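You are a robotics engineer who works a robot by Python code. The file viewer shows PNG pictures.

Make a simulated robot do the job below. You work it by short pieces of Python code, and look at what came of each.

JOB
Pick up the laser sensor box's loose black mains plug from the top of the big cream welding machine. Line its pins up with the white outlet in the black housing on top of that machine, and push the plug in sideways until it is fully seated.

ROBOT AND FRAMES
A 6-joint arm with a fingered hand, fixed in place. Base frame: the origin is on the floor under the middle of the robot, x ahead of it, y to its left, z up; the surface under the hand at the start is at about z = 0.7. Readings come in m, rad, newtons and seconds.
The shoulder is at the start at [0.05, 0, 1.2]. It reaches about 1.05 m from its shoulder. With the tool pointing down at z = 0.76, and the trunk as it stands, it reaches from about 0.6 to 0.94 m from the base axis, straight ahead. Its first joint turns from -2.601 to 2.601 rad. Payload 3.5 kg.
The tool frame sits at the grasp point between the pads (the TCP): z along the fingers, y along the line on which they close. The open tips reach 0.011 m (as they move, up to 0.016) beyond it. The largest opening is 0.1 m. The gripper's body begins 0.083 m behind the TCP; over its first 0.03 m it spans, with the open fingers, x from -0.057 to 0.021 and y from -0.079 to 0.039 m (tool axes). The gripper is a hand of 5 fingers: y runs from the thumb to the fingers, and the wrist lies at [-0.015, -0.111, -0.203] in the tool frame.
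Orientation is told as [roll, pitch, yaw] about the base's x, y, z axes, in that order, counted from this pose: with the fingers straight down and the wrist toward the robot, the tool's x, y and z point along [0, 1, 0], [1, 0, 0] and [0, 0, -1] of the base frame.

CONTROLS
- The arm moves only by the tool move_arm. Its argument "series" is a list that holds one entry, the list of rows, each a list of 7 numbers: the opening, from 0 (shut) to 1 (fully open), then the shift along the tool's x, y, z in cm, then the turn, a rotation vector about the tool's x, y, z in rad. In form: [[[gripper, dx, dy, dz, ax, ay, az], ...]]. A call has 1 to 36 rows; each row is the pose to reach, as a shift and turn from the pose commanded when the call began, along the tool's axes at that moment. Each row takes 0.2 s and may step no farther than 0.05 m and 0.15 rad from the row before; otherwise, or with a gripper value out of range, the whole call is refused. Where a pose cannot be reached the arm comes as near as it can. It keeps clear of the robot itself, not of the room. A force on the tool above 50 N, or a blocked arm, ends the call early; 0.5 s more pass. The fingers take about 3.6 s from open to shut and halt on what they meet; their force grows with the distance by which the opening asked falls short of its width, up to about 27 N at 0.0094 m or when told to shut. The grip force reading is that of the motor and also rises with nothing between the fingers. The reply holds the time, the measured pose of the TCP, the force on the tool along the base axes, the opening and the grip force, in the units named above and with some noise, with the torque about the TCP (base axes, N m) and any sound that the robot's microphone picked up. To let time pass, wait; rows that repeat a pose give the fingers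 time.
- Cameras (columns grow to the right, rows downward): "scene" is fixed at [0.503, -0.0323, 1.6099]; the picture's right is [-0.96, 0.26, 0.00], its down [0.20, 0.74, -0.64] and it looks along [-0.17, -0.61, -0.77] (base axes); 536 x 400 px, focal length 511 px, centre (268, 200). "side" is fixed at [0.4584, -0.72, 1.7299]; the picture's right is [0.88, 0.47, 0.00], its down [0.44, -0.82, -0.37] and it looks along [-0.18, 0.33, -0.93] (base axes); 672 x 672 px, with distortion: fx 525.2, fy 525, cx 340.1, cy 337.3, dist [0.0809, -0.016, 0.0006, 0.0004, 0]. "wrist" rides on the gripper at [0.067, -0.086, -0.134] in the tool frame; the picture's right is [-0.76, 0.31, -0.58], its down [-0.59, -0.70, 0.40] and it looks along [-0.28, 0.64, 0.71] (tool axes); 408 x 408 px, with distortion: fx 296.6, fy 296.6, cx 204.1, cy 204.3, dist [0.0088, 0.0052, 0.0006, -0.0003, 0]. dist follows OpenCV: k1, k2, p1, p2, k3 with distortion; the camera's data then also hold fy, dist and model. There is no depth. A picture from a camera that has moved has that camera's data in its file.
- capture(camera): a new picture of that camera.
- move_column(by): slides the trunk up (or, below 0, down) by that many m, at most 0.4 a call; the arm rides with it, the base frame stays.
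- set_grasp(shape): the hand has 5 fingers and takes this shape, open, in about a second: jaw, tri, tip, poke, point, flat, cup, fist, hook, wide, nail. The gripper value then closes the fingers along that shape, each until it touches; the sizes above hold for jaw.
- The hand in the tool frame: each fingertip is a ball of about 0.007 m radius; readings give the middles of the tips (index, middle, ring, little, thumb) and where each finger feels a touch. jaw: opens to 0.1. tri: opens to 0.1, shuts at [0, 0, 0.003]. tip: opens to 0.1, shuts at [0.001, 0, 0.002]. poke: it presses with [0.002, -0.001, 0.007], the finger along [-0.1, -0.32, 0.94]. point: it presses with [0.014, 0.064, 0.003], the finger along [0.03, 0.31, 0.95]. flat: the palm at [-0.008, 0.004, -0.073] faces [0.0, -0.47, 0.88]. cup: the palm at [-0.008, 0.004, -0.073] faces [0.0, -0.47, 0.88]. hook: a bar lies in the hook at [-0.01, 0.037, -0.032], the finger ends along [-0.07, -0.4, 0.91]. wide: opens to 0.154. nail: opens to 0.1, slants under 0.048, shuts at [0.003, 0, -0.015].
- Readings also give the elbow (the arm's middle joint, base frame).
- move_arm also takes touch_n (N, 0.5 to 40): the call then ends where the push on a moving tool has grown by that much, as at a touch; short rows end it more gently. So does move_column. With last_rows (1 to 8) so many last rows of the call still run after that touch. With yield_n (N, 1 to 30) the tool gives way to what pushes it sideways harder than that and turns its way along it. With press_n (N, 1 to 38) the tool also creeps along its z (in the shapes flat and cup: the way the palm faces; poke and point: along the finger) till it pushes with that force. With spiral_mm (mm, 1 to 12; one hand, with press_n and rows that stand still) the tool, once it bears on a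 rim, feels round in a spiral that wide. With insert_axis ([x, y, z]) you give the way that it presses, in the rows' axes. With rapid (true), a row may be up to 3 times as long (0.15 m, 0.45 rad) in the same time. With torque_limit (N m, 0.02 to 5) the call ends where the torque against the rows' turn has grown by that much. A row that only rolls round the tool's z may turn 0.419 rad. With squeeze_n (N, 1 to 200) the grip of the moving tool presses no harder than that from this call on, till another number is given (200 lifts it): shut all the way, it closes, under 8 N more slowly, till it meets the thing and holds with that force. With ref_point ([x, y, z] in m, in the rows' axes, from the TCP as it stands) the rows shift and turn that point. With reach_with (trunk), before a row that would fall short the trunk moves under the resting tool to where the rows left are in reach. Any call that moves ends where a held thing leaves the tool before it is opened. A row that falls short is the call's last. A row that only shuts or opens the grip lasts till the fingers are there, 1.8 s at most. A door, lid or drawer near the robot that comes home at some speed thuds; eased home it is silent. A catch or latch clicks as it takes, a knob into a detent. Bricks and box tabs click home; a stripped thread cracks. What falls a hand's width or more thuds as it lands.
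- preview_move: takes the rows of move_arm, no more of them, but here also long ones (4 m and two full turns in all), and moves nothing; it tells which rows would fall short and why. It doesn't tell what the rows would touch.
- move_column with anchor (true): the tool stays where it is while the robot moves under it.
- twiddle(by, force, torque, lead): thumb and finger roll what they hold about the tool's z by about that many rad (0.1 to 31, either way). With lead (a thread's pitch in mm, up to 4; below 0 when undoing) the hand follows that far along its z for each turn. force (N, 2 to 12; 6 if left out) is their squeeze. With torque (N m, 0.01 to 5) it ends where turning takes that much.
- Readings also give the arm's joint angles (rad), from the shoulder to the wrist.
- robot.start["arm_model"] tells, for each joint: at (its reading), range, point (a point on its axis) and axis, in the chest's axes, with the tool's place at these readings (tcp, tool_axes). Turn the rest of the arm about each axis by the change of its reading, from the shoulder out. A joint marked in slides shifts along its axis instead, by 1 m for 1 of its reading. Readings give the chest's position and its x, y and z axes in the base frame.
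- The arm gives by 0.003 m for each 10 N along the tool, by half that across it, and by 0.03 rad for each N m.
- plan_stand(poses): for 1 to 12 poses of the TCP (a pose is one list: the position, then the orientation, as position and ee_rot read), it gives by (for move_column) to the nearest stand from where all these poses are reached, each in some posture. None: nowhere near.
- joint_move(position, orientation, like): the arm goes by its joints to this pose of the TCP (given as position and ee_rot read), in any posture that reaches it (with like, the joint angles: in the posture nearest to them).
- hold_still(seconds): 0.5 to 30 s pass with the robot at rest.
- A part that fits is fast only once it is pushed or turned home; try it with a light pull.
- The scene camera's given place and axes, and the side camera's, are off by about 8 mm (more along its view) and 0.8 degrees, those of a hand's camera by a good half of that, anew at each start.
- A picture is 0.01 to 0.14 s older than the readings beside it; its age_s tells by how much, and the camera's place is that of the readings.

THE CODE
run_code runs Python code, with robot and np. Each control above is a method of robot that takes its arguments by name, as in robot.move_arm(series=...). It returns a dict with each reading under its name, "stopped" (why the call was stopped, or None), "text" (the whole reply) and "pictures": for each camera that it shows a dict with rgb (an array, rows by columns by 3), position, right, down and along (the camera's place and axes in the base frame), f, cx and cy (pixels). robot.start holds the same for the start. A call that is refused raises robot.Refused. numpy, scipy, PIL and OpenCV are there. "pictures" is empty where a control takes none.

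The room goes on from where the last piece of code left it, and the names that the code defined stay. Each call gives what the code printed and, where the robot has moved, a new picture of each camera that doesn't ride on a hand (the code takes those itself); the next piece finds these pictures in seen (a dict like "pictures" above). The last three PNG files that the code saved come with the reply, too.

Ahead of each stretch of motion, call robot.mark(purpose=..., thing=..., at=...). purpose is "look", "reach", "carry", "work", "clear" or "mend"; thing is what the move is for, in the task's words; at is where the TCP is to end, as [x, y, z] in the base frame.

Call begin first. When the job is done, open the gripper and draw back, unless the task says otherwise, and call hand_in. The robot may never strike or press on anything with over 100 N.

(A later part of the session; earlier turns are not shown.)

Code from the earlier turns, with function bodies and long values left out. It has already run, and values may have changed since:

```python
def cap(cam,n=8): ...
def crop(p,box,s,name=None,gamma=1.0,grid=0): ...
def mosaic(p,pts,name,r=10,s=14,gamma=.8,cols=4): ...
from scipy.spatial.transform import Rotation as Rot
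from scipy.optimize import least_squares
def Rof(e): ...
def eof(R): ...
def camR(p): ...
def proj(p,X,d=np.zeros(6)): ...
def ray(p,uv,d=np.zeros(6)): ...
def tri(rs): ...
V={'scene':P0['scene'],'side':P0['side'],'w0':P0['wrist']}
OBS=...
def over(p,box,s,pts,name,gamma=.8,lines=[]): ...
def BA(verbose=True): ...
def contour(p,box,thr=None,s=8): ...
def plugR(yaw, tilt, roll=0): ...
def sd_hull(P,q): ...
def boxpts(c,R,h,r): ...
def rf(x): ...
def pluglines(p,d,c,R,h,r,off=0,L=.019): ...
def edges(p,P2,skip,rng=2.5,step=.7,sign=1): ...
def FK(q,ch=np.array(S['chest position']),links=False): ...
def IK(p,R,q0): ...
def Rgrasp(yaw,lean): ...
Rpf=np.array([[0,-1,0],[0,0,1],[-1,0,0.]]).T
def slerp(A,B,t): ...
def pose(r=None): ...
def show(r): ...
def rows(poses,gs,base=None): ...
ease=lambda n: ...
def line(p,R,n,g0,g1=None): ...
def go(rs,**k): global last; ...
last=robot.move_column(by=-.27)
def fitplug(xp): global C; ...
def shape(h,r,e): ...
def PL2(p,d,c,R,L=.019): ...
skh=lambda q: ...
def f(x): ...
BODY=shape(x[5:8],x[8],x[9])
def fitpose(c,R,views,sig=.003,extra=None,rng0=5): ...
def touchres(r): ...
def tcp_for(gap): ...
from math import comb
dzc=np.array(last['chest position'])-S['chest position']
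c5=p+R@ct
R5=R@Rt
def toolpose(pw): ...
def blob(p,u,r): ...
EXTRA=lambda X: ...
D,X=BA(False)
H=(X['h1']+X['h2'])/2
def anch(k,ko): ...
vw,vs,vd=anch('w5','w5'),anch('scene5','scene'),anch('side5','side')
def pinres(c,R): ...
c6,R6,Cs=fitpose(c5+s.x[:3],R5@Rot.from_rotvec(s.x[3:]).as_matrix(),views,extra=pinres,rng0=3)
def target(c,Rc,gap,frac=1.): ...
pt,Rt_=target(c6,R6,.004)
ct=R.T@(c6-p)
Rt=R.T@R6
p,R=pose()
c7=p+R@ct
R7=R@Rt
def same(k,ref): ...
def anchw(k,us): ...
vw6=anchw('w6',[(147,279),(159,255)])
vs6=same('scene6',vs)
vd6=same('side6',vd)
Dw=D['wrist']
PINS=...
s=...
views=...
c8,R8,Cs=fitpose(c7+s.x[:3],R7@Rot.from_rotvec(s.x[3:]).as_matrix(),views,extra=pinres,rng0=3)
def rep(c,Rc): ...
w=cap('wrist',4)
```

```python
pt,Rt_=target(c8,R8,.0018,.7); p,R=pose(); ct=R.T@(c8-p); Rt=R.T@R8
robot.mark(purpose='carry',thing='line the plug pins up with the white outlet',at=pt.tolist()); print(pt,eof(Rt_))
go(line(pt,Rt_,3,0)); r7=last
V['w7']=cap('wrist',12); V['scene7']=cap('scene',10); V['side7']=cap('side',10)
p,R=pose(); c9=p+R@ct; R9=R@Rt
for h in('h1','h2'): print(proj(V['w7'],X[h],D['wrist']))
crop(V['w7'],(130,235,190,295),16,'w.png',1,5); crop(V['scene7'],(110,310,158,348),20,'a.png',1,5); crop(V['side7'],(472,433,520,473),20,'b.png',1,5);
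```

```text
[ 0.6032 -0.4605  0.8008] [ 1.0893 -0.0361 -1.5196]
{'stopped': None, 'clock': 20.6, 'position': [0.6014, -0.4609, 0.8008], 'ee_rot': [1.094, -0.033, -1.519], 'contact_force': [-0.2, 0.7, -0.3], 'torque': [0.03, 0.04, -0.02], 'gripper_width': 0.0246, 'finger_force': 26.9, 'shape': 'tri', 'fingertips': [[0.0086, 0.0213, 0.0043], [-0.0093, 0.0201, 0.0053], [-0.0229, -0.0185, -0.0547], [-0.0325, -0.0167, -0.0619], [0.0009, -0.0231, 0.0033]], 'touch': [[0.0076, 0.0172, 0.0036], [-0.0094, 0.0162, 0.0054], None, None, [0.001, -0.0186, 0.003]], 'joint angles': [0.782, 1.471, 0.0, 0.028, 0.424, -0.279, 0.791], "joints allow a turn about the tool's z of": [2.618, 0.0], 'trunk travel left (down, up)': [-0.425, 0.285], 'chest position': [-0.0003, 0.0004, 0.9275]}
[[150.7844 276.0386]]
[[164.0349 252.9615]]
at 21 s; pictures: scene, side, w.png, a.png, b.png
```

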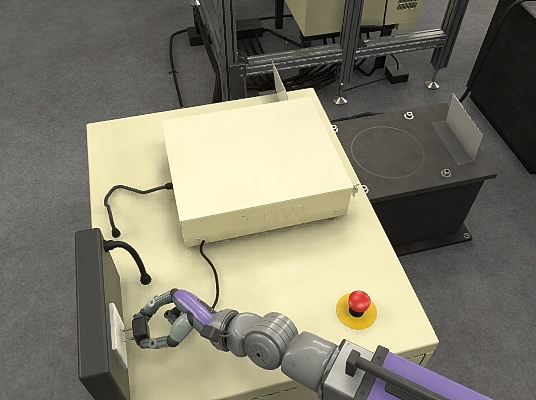

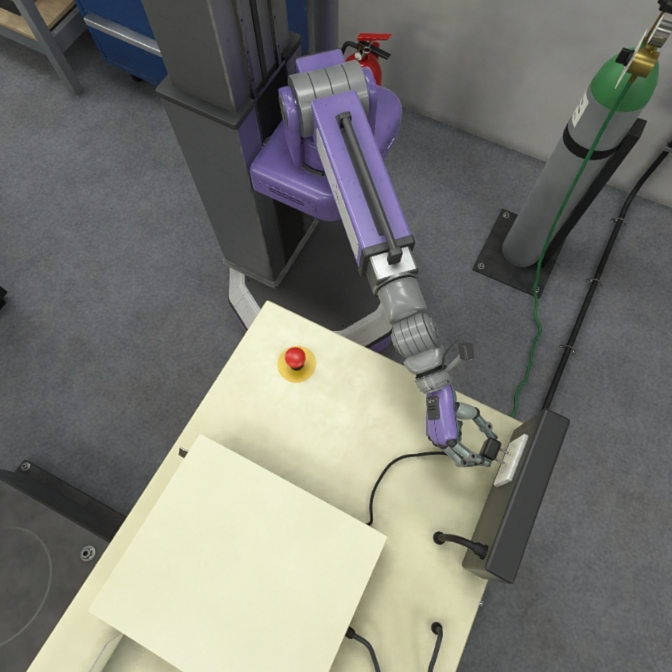

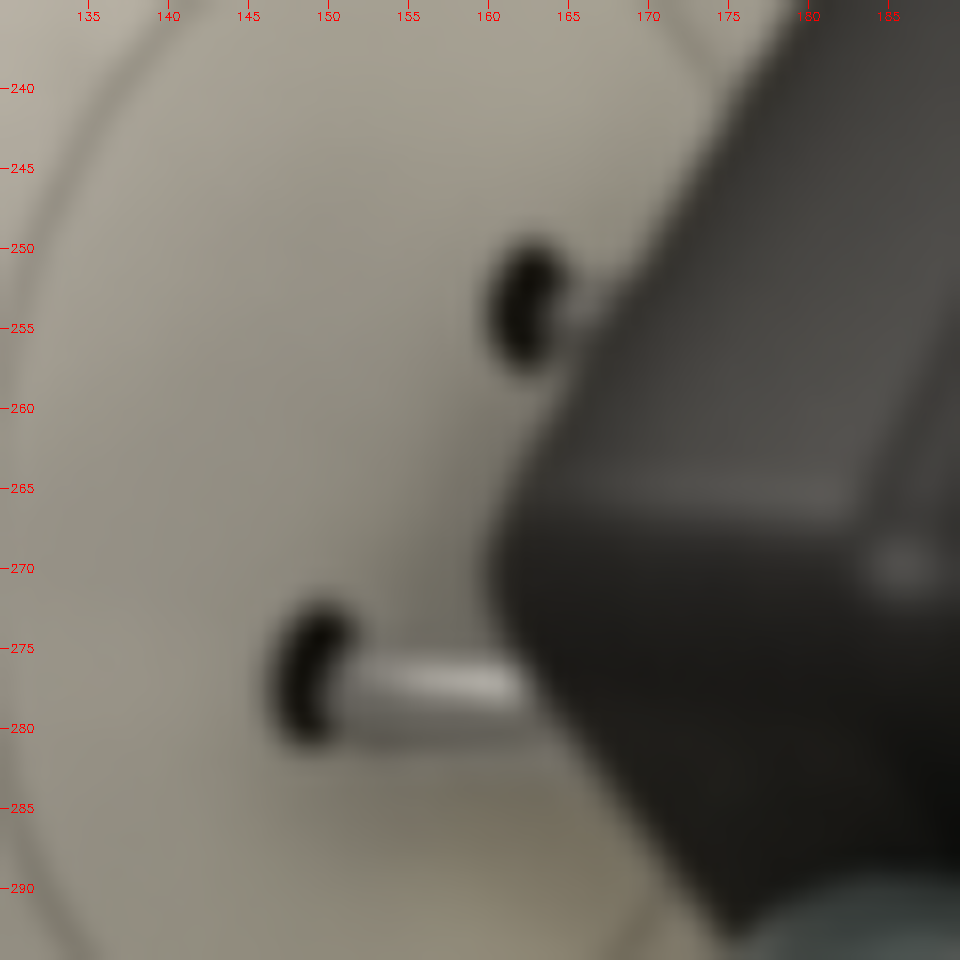

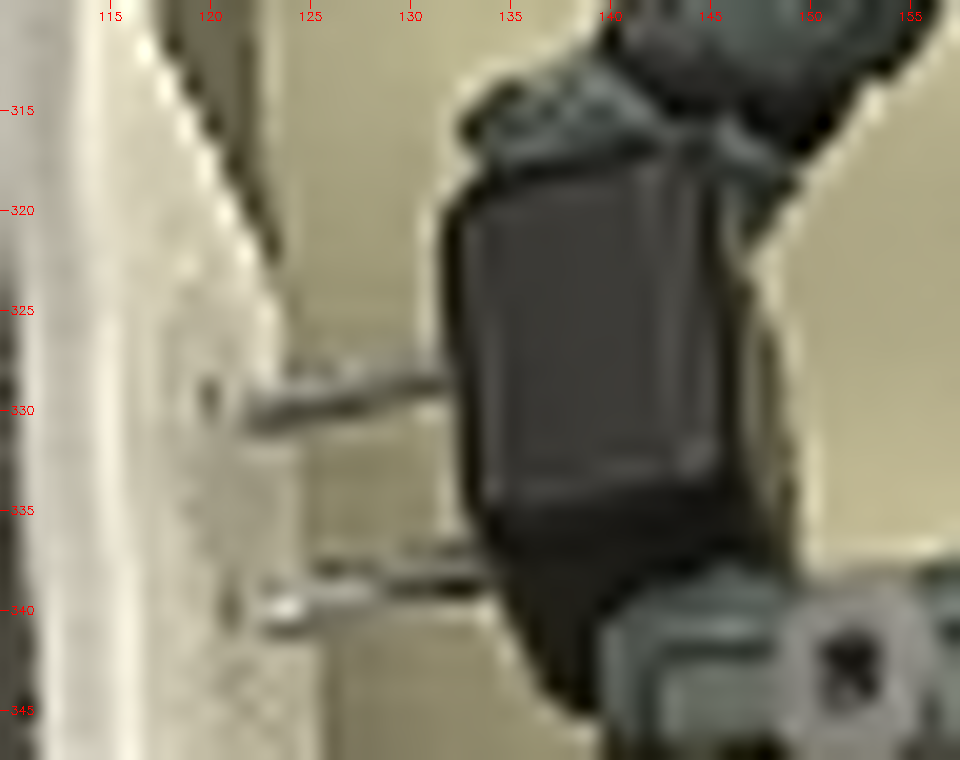

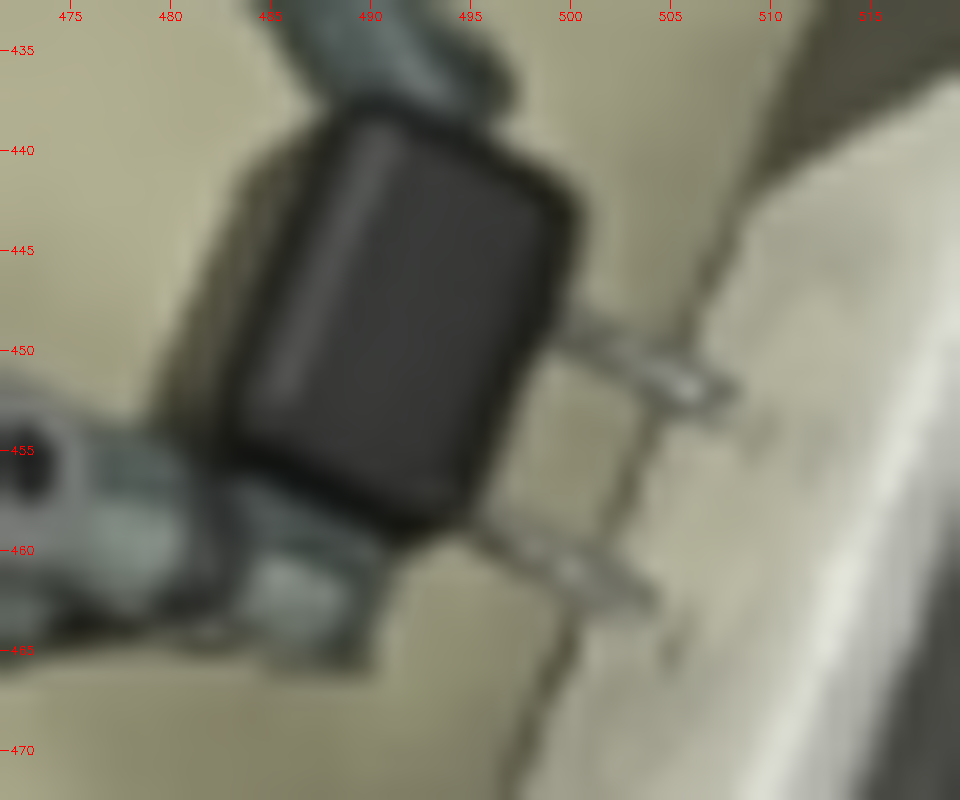

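```python
vw7=dict(V['w7']); o=np.mean([np.array(u)-proj(vw7,X[h],Dw)[0] for h,u in(('h1',(149.3,276.6)),('h2',(162.7,253.6)))],0); vw7['cx']+=o[0]; vw7['cy']+=o[1]
vs7=same('scene7',vs); vd7=same('side7',vd)
PINS=[(vw7,Dw,-1,(152,277.8),(160,278.2)),(vw7,Dw,1,(165.5,254.4),None),(vs7,D['scene'],1,(121.8,330),(131,328.1)),(vs7,D['scene'],-1,(122.5,340.2),(132,338.3)),(vd7,D['side'],-1,(508,452.8),(500.5,449.2)),(vd7,D['side'],1,(504,463),(496.5,459.4))]
for s_ in(-1,1): print('pin tip - hole',tri([ray(p,t,d) for p,d,k,t,a in PINS if k==s_])-X['h1' if s_<0 else 'h2'])
views=[(vw7,)+views[0][1:],(vs7,)+views[1][1:],(vd7,)+views[2][1:]]
s=least_squares(lambda x:np.r_[pinres(c9+x[:3],R9@Rot.from_rotvec(x[3:]).as_matrix()),x[3:]*100],np.zeros(6),x_scale=[.001]*3+[.05]*3); print(s.x)
c10,R10,Cs=fitpose(c9+s.x[:3],R9,views,extra=pinres,rng0=3); rep(c10,R10)
```

```text
pin tip - hole [-0.0028  0.001   0.0002]
pin tip - hole [-0.0027  0.0008 -0.0003]
[ 0.0007  0.0011 -0.0001  0.0011  0.0001  0.0007]
fit [ 0.0006 -0.0004 -0.0003  0.0086  0.0101  0.0105] 0.1474264182209408 0.21683206217727555
centre-H [-0.0333  0.0008 -0.0001] tips-H [-0.0023  0.0007  0.    ] rot err (base) [ 0.0115 -0.0033 -0.0049]
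in hand [ 0.0002 -0.0015  0.0063] [[ 0.0222  0.0094 -0.0034]
 [ 0.0222 -0.007   0.004 ]
 [-0.0215  0.001   0.0036]]
at 21 s; pictures: none, as the robot has not moved
```

```python
p,R=pose(); ct=R.T@(c10-p); Rt=R.T@R10
robot.mark(purpose='work',thing='push the black mains plug into the white outlet',at=(p+[.022,-.0008,0]).tolist())
ds=[.001,.003,.005,.008,.011,.014,.017,.020,.022]
go(rows([(p+[d,-.0008,0],R) for d in ds],[0]*len(ds)),touch_n=12); r8=last
def look(tag):
    V['w'+tag]=cap('wrist',8); V['scene'+tag]=cap('scene',8); V['side'+tag]=cap('side',8)
    cs=H-[.012,0,0]
    crop(V['w'+tag],(130,200,260,330),7,'w.png',.7,10)
    a=same('scene'+tag,vs); over(a,(105,305,160,355),16,[],'a.png',.7,PL2(a,D['scene'],cs,Rpf)[:-2])
    b=same('side'+tag,vd); over(b,(475,430,530,480),16,[],'b.png',.7,PL2(b,D['side'],cs,Rpf)[:-2])
look('8')
```

```text
{'stopped': "stopped in row 9: the force on the tool changed by as much as was asked; the commanded pose now lies on the row's line, as far along as the tool got", 'clock': 23.3, 'position': [0.6194, -0.4627, 0.8026], 'ee_rot': [1.091, -0.033, -1.518], 'contact_force': [-4.1, 0.2, -1.0], 'torque': [0.06, 0.08, -0.05], 'gripper_width': 0.0243, 'finger_force': 26.9, 'shape': 'tri', 'fingertips': [[0.0072, 0.022, 0.0048], [-0.01, 0.0206, 0.0043], [-0.0229, -0.0185, -0.0547], [-0.0325, -0.0167, -0.0619], [-0.0006, -0.0243, 0.0031]], 'touch': [[0.0081, 0.0169, 0.0039], [-0.0104, 0.0173, 0.0047], None, None, [-0.0013, -0.0186, 0.0032]], 'joint angles': [0.761, 1.477, 0.0, 0.042, 0.349, -0.278, 0.871], "joints allow a turn about the tool's z of": [2.618, 0.0], 'trunk travel left (down, up)': [-0.423, 0.287], 'chest position': [-0.0004, 0.0004, 0.9275], 'stopped in row 9': "the force on the tool changed by as much as was asked; the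 commanded pose now lies on the row's line, as far along as the tool got"}
at 23 s; pictures: scene, side, w.png, a.png, b.png
```

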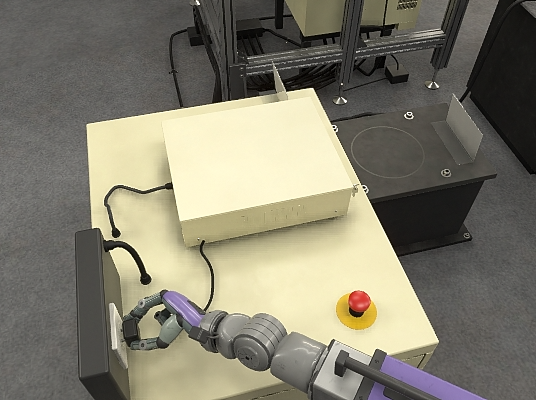

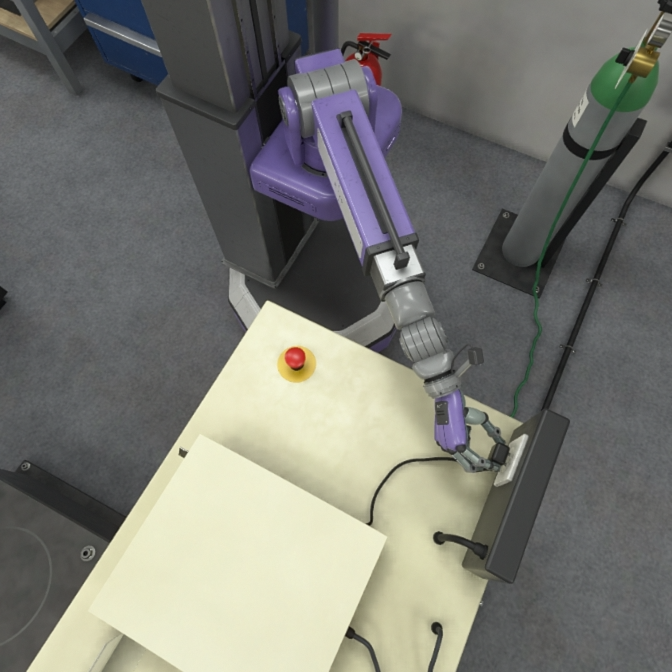

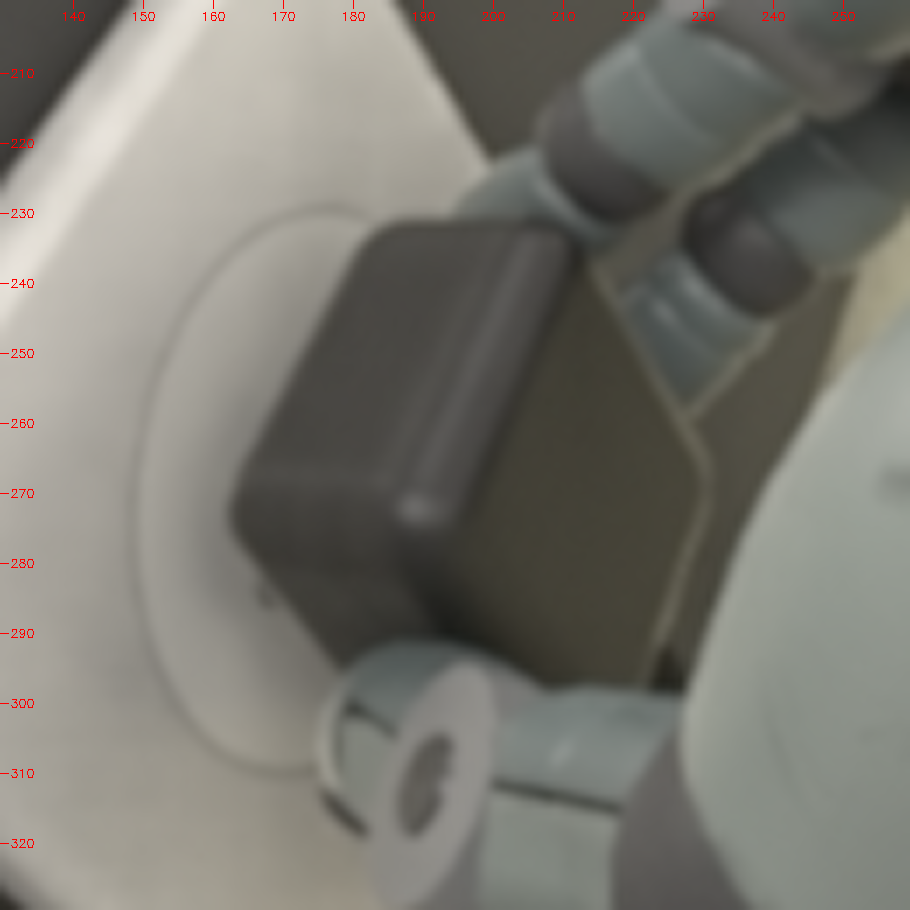

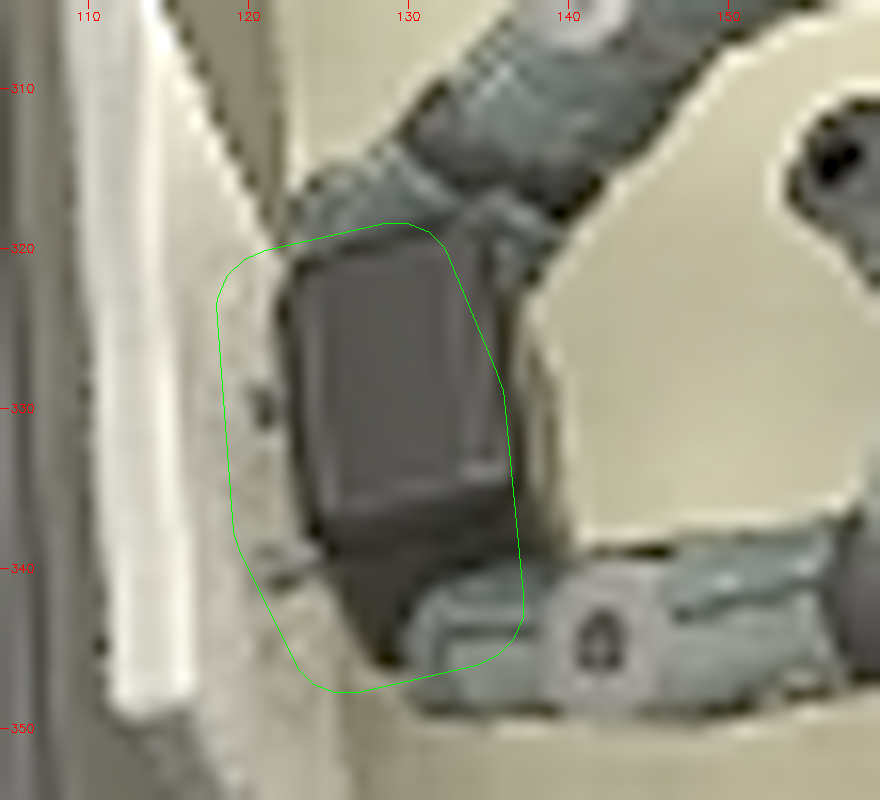

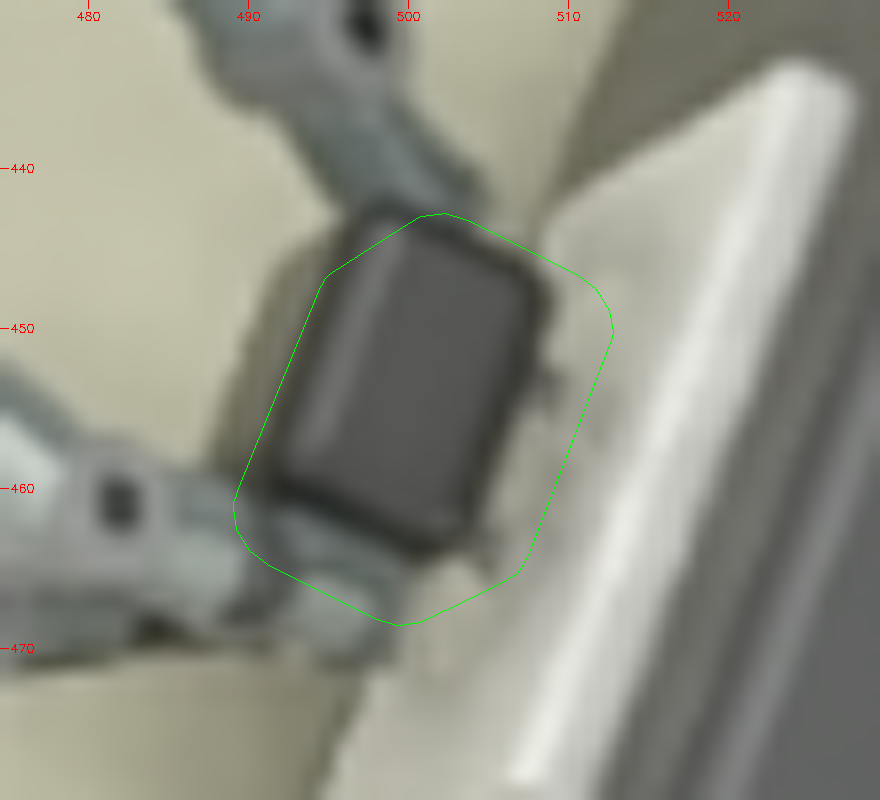

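```python
p,R=pose()
robot.mark(purpose='work',thing='push the black mains plug fully home',at=(p+[.008,0,0]).tolist())
ds=[.002,.004,.006,.008,.0095,.011,.012,.013,.013,.013]
go(rows([(p+[d,.0004*d/.013,-.0006*d/.013],R) for d in ds],[0]*len(ds)),touch_n=26); r9=last
print(last['text'][-300:])
look('9')
```

```text
{'stopped': None, 'clock': 25.5, 'position': [0.6261, -0.4612, 0.8028], 'ee_rot': [1.093, -0.036, -1.521], 'contact_force': [-20.0, 2.2, -1.8], 'mean force': [-19.51, 1.08, 0.25], 'torque': [-0.04, 0.11, -0.05], 'gripper_width': 0.0263, 'finger_force': 27.3, 'shape': 'tri', 'fingertips': [[0.0055, 0.0209, 0.0033], [-0.0152, 0.0198, 0.0045], [-0.0229, -0.0185, -0.0547], [-0.0325, -0.0167, -0.0619], [-0.0025, -0.0239, 0.0034]], 'touch': [[0.0066, 0.0187, 0.0044], [-0.0136, 0.0155, 0.0055], None, None, [-0.003, -0.0196, 0.0031]], 'joint angles': [0.749, 1.48, 0.0, 0.047, 0.295, -0.274, 0.923], "joints allow a turn about the tool's z of": [2.618, 0.0], 'trunk travel left (down, up)': [-0.423, 0.287], 'chest position': [-0.0019, -0.0008, 0.9277], 'heard': 'snap'}
47, 0.295, -0.274, 0.923]
elbow: [0.3613, -0.2887, 0.8903]
joints allow a turn about the tool's z of: [2.618, 0.0]
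trunk travel left (down, up): [-0.423, 0.287]
chest position: [-0.0019, -0.0008, 0.9277]
chest axes: [[1.0, -0.0002, 0.0013], [0.0002, 1.0, 0.0002], [-0.0013, -0.0002, 1.0]]
heard: snap
at 26 s; pictures: scene, side, w.png, a.png, b.png
```

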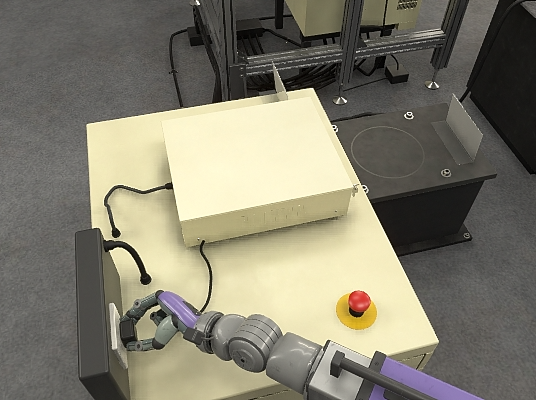

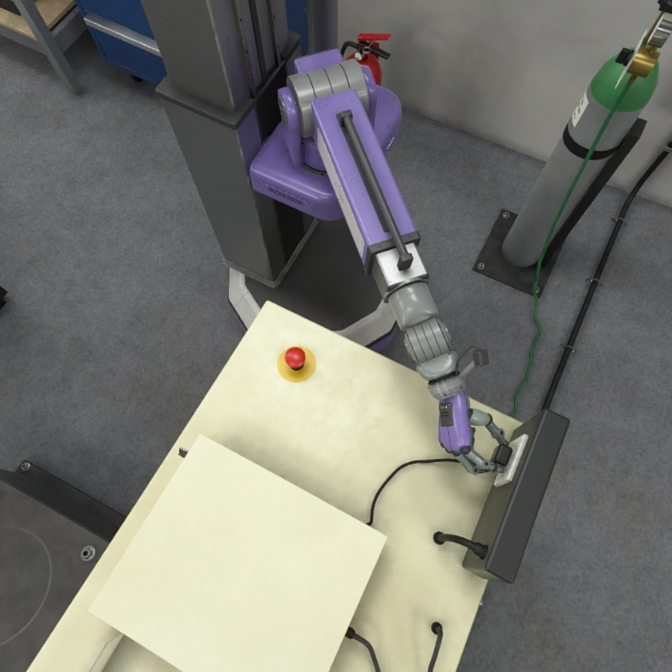

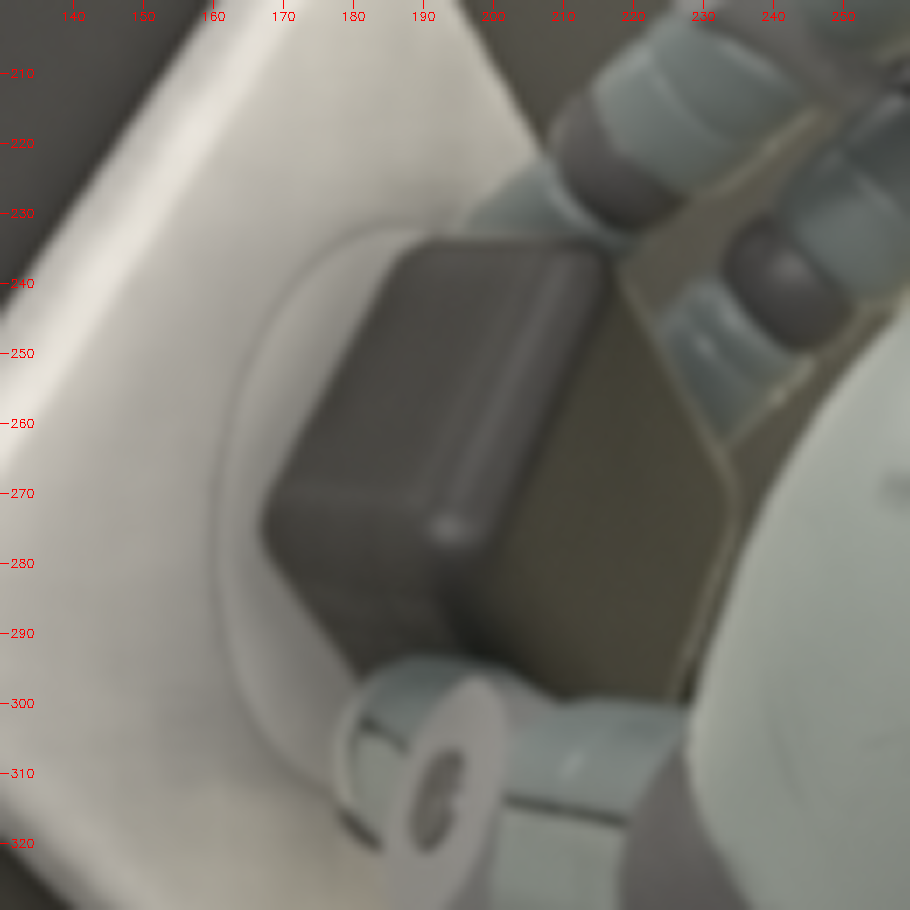

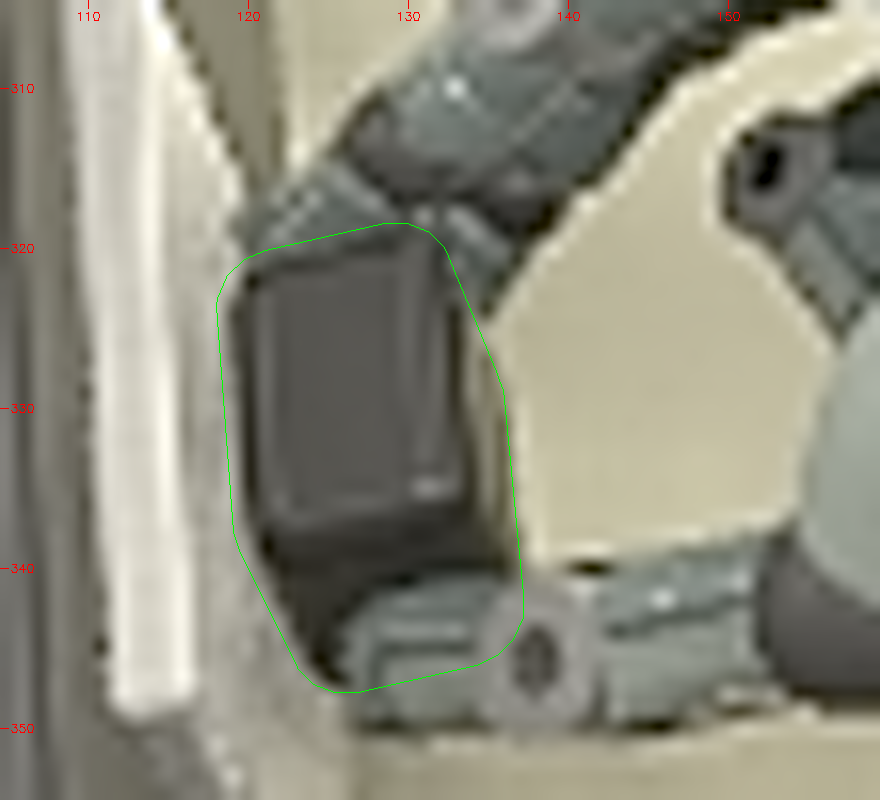

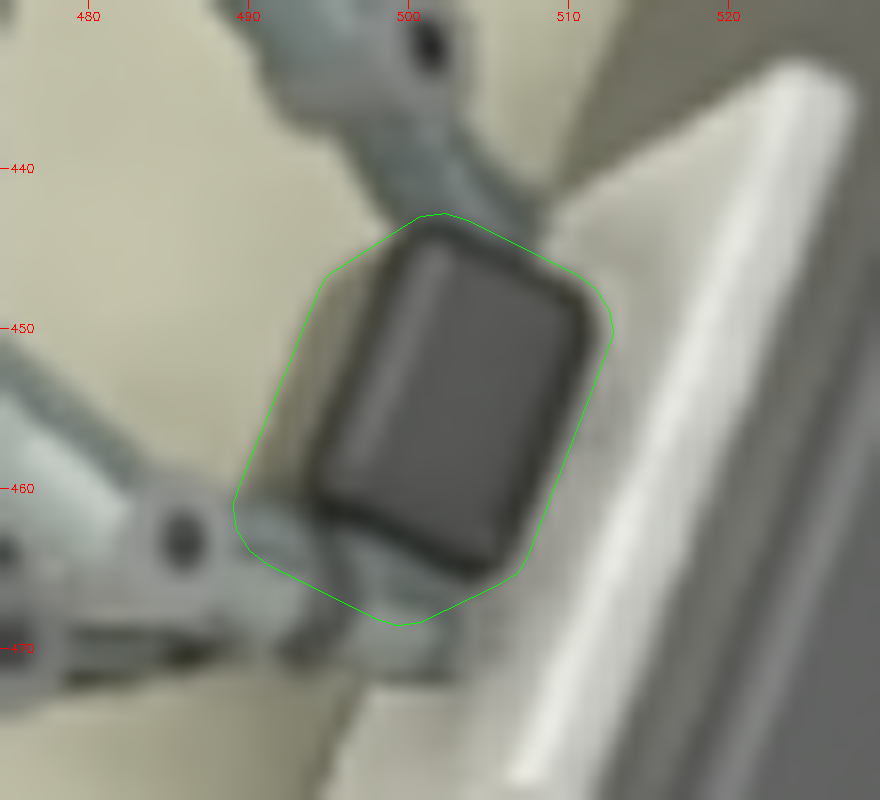

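```python
def gapfit(tag):
    a=same('scene'+tag,vs); b=same('side'+tag,vd); cs=H-[.012,0,0]
    vv=[(a,D['scene'],lambda q:not((q[0]<124 and q[1]>323) or (q[0]>134 and 327<q[1]<338))),(b,D['side'],lambda q:not((q[0]<498 and q[1]<458) or (q[0]>507 and 448<q[1]<464)))]
    out=[]
    for p,d,sk in vv:
        q=edges(p,proj(p,cs+BODY@Rpf.T,d),sk,rng=1.5)
        s=least_squares(lambda x:sd_hull(proj(p,cs-[x[0],0,0]+BODY@Rpf.T,d),q)+x[1],[0,.3],x_scale=[.001,1],loss='soft_l1',f_scale=.2); out.append((round(s.x[0]*1000,2),round(s.x[1],2)))
    print('gap mm, bias',out)
gapfit('9')
p,R=pose()
robot.mark(purpose='work',thing='light test pull on the black mains plug',at=(p-[.004,0,0]).tolist())
ds=[.002,.005,.008,.0095,.010,.010,.010]
go(rows([(p-[d,0,0],R) for d in ds],[0]*len(ds))); r10=last
look('10'); gapfit('10')
```

```text
gap mm, bias [(np.float64(0.73), np.float64(0.23)), (np.float64(0.34), np.float64(0.33))]
{'stopped': None, 'clock': 27.2, 'position': [0.6243, -0.4617, 0.8025], 'ee_rot': [1.096, -0.043, -1.515], 'contact_force': [4.9, 0.9, 4.7], 'mean force': [4.26, -0.06, 4.27], 'torque': [-0.22, -0.07, 0.04], 'gripper_width': 0.0259, 'finger_force': 27.0, 'shape': 'tri', 'fingertips': [[0.0071, 0.0225, 0.0037], [-0.0138, 0.0202, 0.0053], [-0.0229, -0.0185, -0.0547], [-0.0325, -0.0167, -0.0619], [-0.0014, -0.0239, 0.0028]], 'touch': [[0.0077, 0.0168, 0.0031], [-0.0139, 0.0159, 0.0045], None, None, [-0.0009, -0.0188, 0.0024]], 'joint angles': [0.756, 1.475, 0.0, 0.044, 0.347, -0.265, 0.867], "joints allow a turn about the tool's z of": [2.618, 0.0], 'trunk travel left (down, up)': [-0.423, 0.287], 'chest position': [-0.0003, 0.0004, 0.9266]}
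gap mm, bias [(np.float64(0.75), np.float64(0.27)), (np.float64(0.37), np.float64(0.39))]
at 27 s; pictures: scene, side, w.png, a.png, b.png
```

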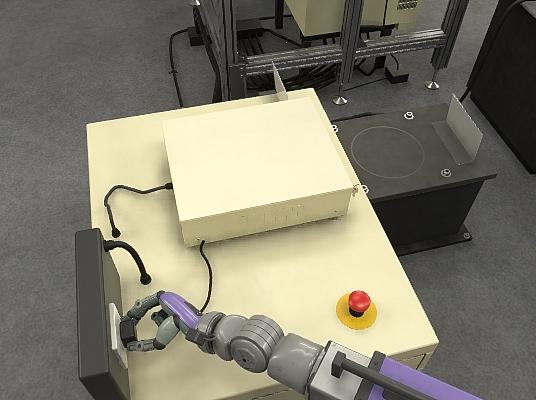

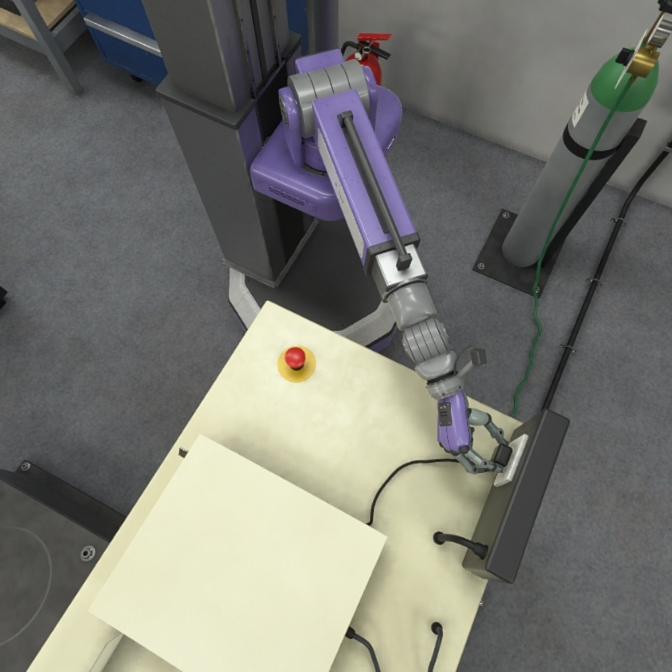

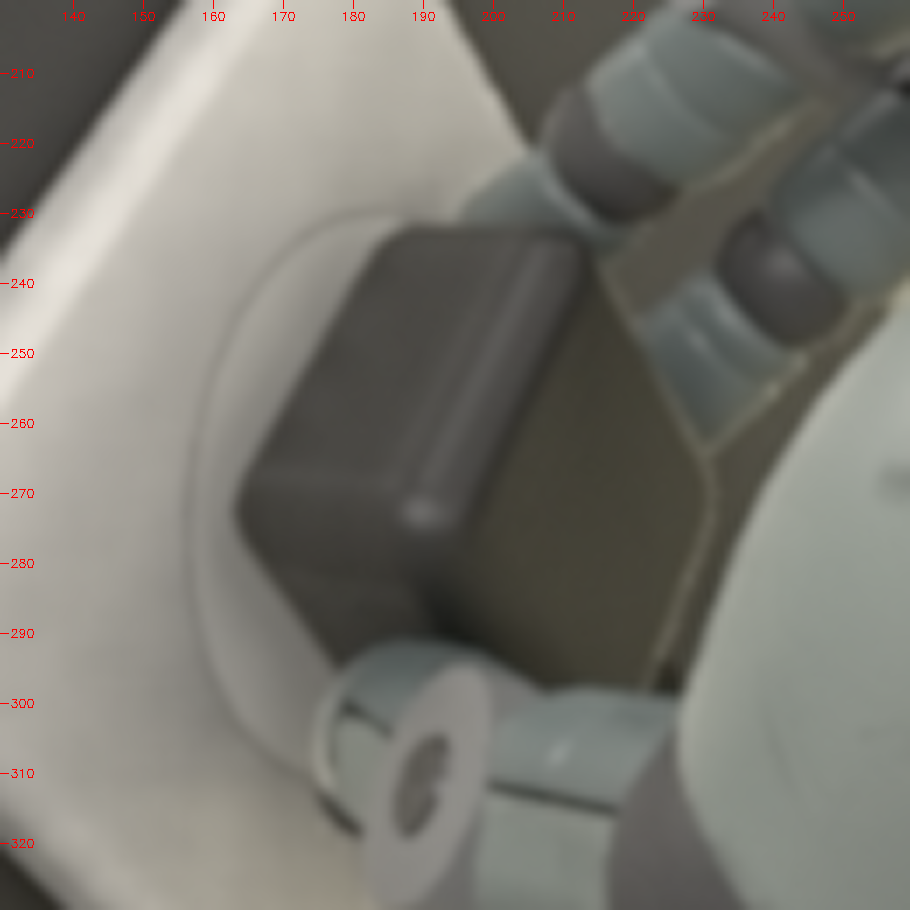

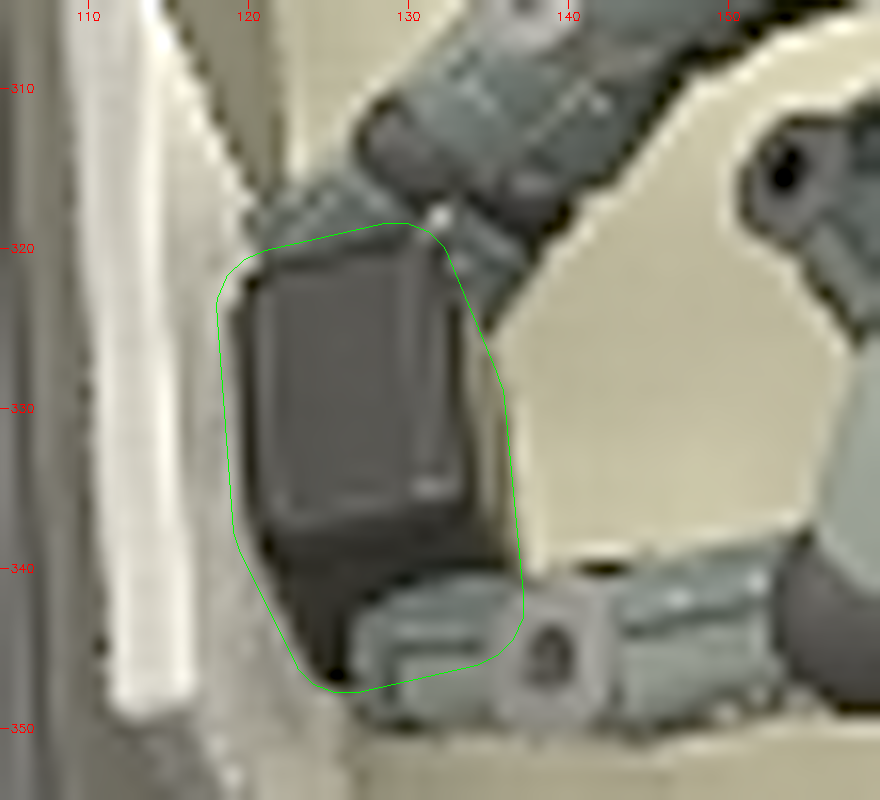

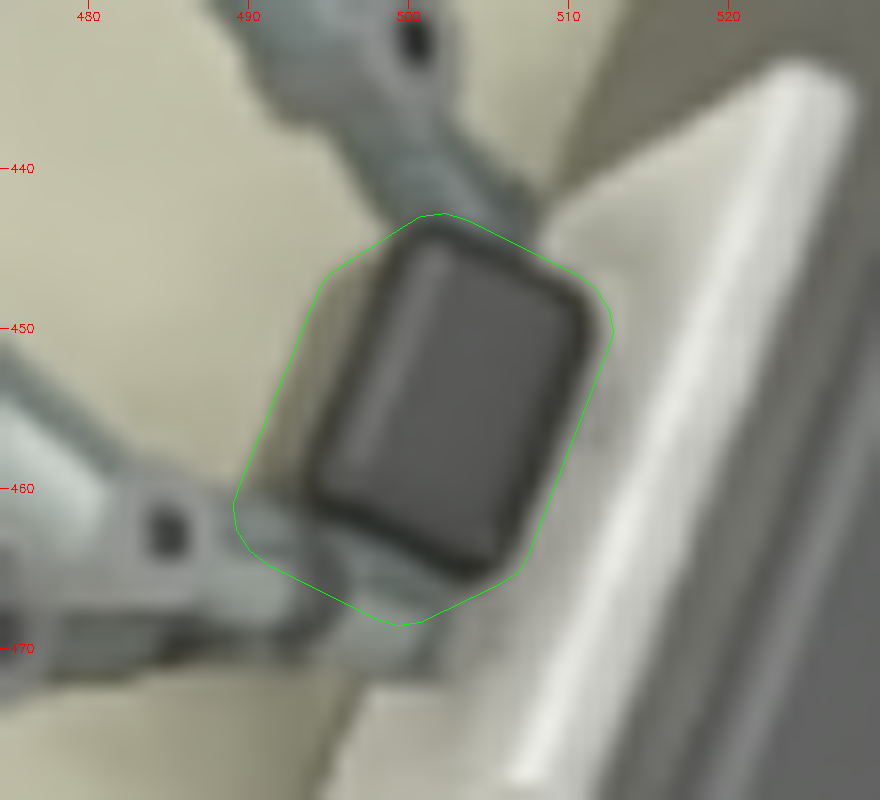

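```python
p,R=pose(); pe=p+[-.075,-.02,.12]
cps=np.array([p,p+[-.04,0,.015],p+[-.07,-.01,.06],pe])
poses=[(p,R)]+[(sum(comb(3,i)*t**i*(1-t)**(3-i)*cps[i] for i in range(4)),R) for t in ease(11)]
rs=rows(poses,[.55]+list(np.linspace(.6,1,11)))
print(IK(pe-dzc,R,np.array(last['joint angles'])))
pv=robot.preview_move(series=[rs])['text']; print(pv)
if 'every row is in reach' in pv:
    robot.mark(purpose='clear',thing='black mains plug, seated in the outlet',at=pe.tolist())
    go(rs); look('11'); gapfit('11'); crop(V['w11'],(0,0,408,408),2,'w.png')
```

```text
(array([ 0.8926,  1.7126, -0.    ,  0.0118,  0.4381, -0.5392,  0.7745]), np.float64(1.409018783091624e-12))
every row is in reach
fingertips at the last pose, as now bent (base frame): [[0.555, -0.504, 0.926], [0.547, -0.503, 0.907], [0.487, -0.466, 0.925], [0.477, -0.469, 0.92], [0.549, -0.458, 0.917]]
{'stopped': None, 'clock': 31.5, 'position': [0.5484, -0.4805, 0.9207], 'ee_rot': [1.089, -0.039, -1.515], 'contact_force': [1.0, 0.1, -0.5], 'torque': [-0.02, 0.0, -0.04], 'gripper_width': 0.0997, 'finger_force': 0.1, 'shape': 'tri', 'fingertips': [[0.0093, 0.0548, 0.0001], [-0.0096, 0.0567, 0.0039], [-0.024, -0.0166, -0.0402], [-0.0327, -0.0158, -0.0489], [-0.0007, -0.0573, 0.0023]], 'joint angles': [0.89, 1.714, 0.0, 0.01, 0.421, -0.546, 0.787], "joints allow a turn about the tool's z of": [2.443, -0.175], 'trunk travel left (down, up)': [-0.423, 0.287], 'chest position': [-0.0006, 0.0, 0.9266]}
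gap mm, bias [(np.float64(0.71), np.float64(0.18)), (np.float64(0.28), np.float64(0.29))]
at 32 s; pictures: scene, side, a.png, b.png, w.png
```

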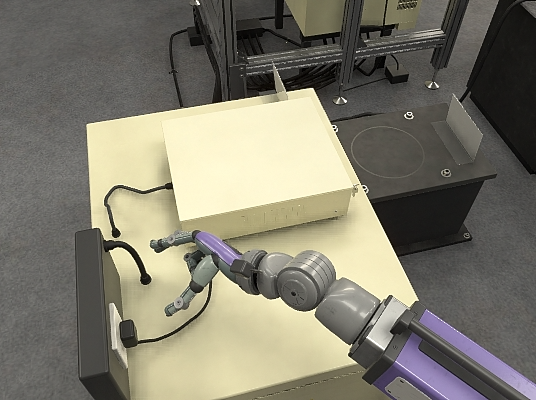

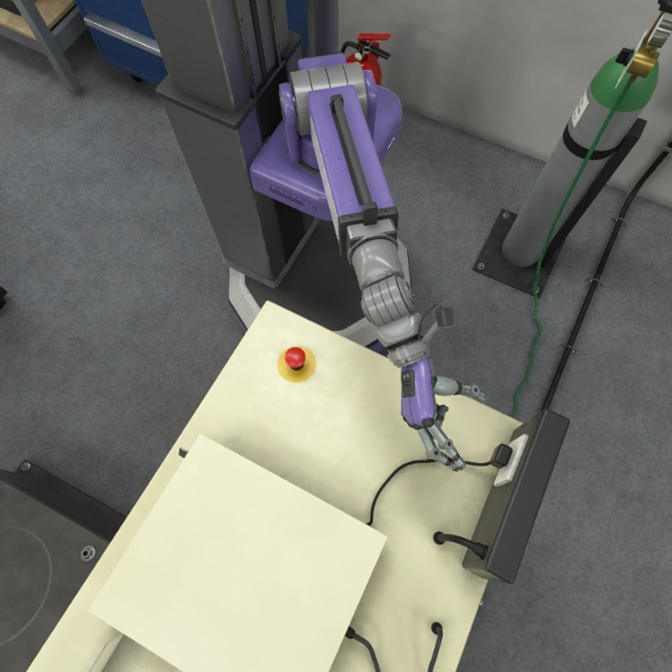

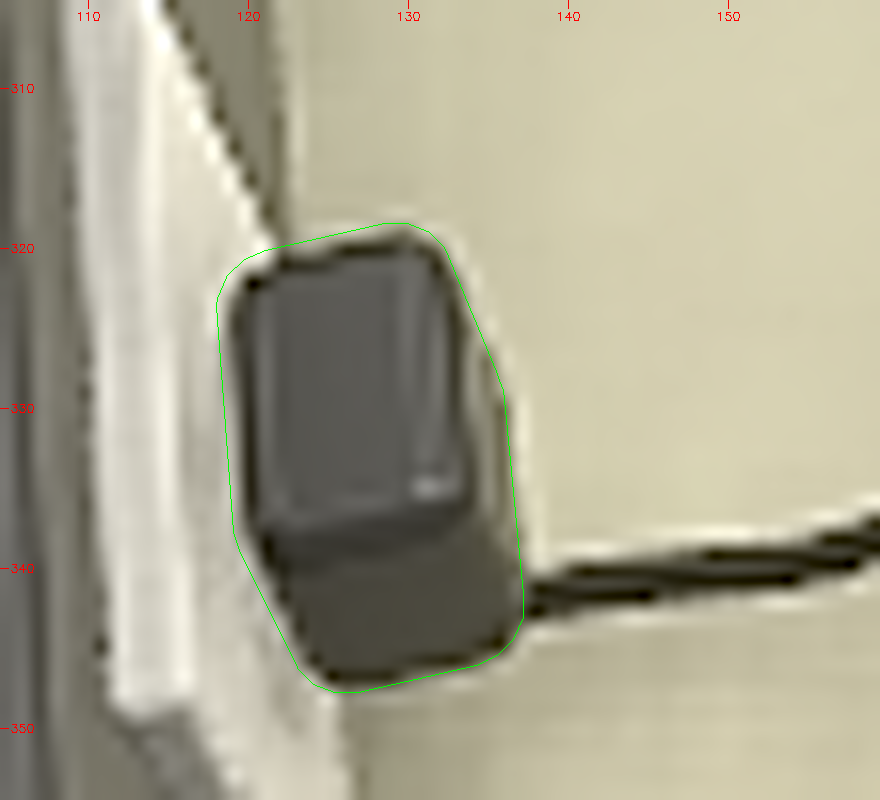

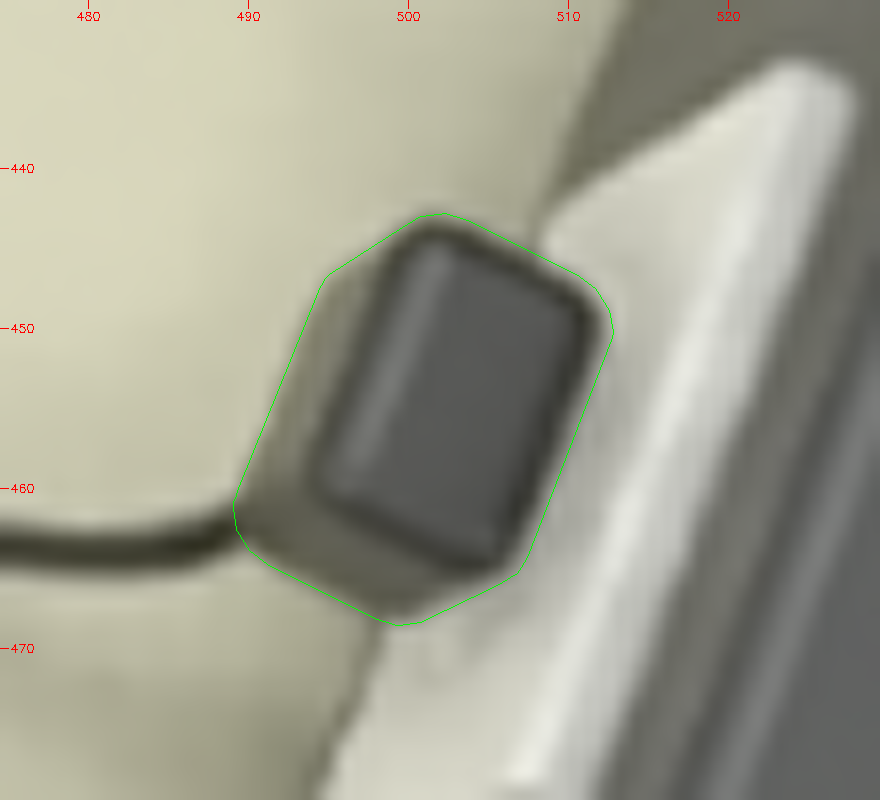

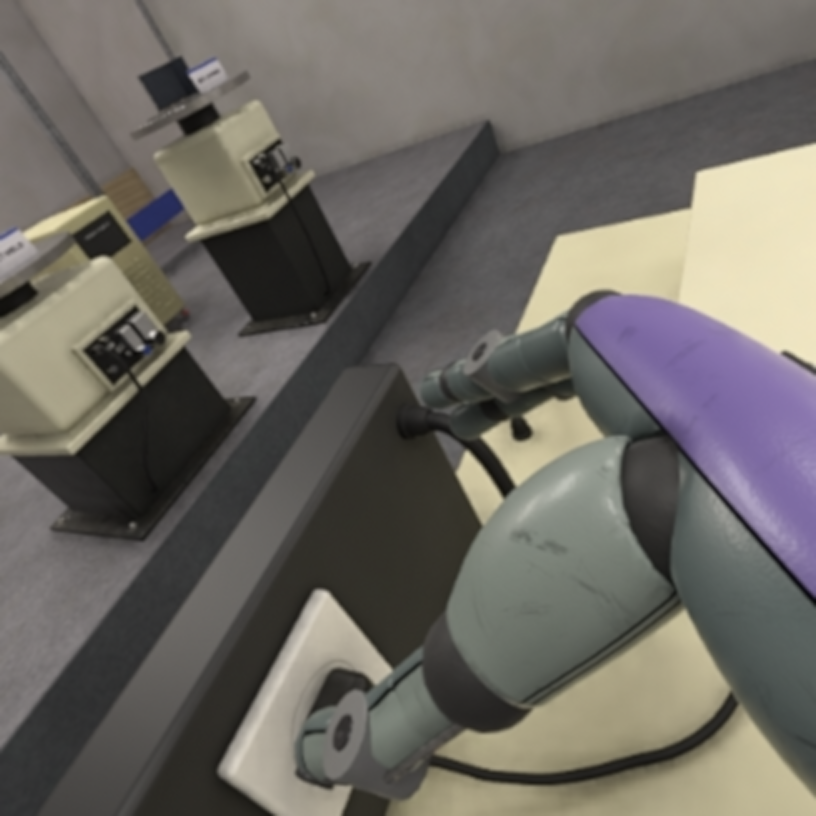

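Request:
hand_in()

```text
Handed in.
```

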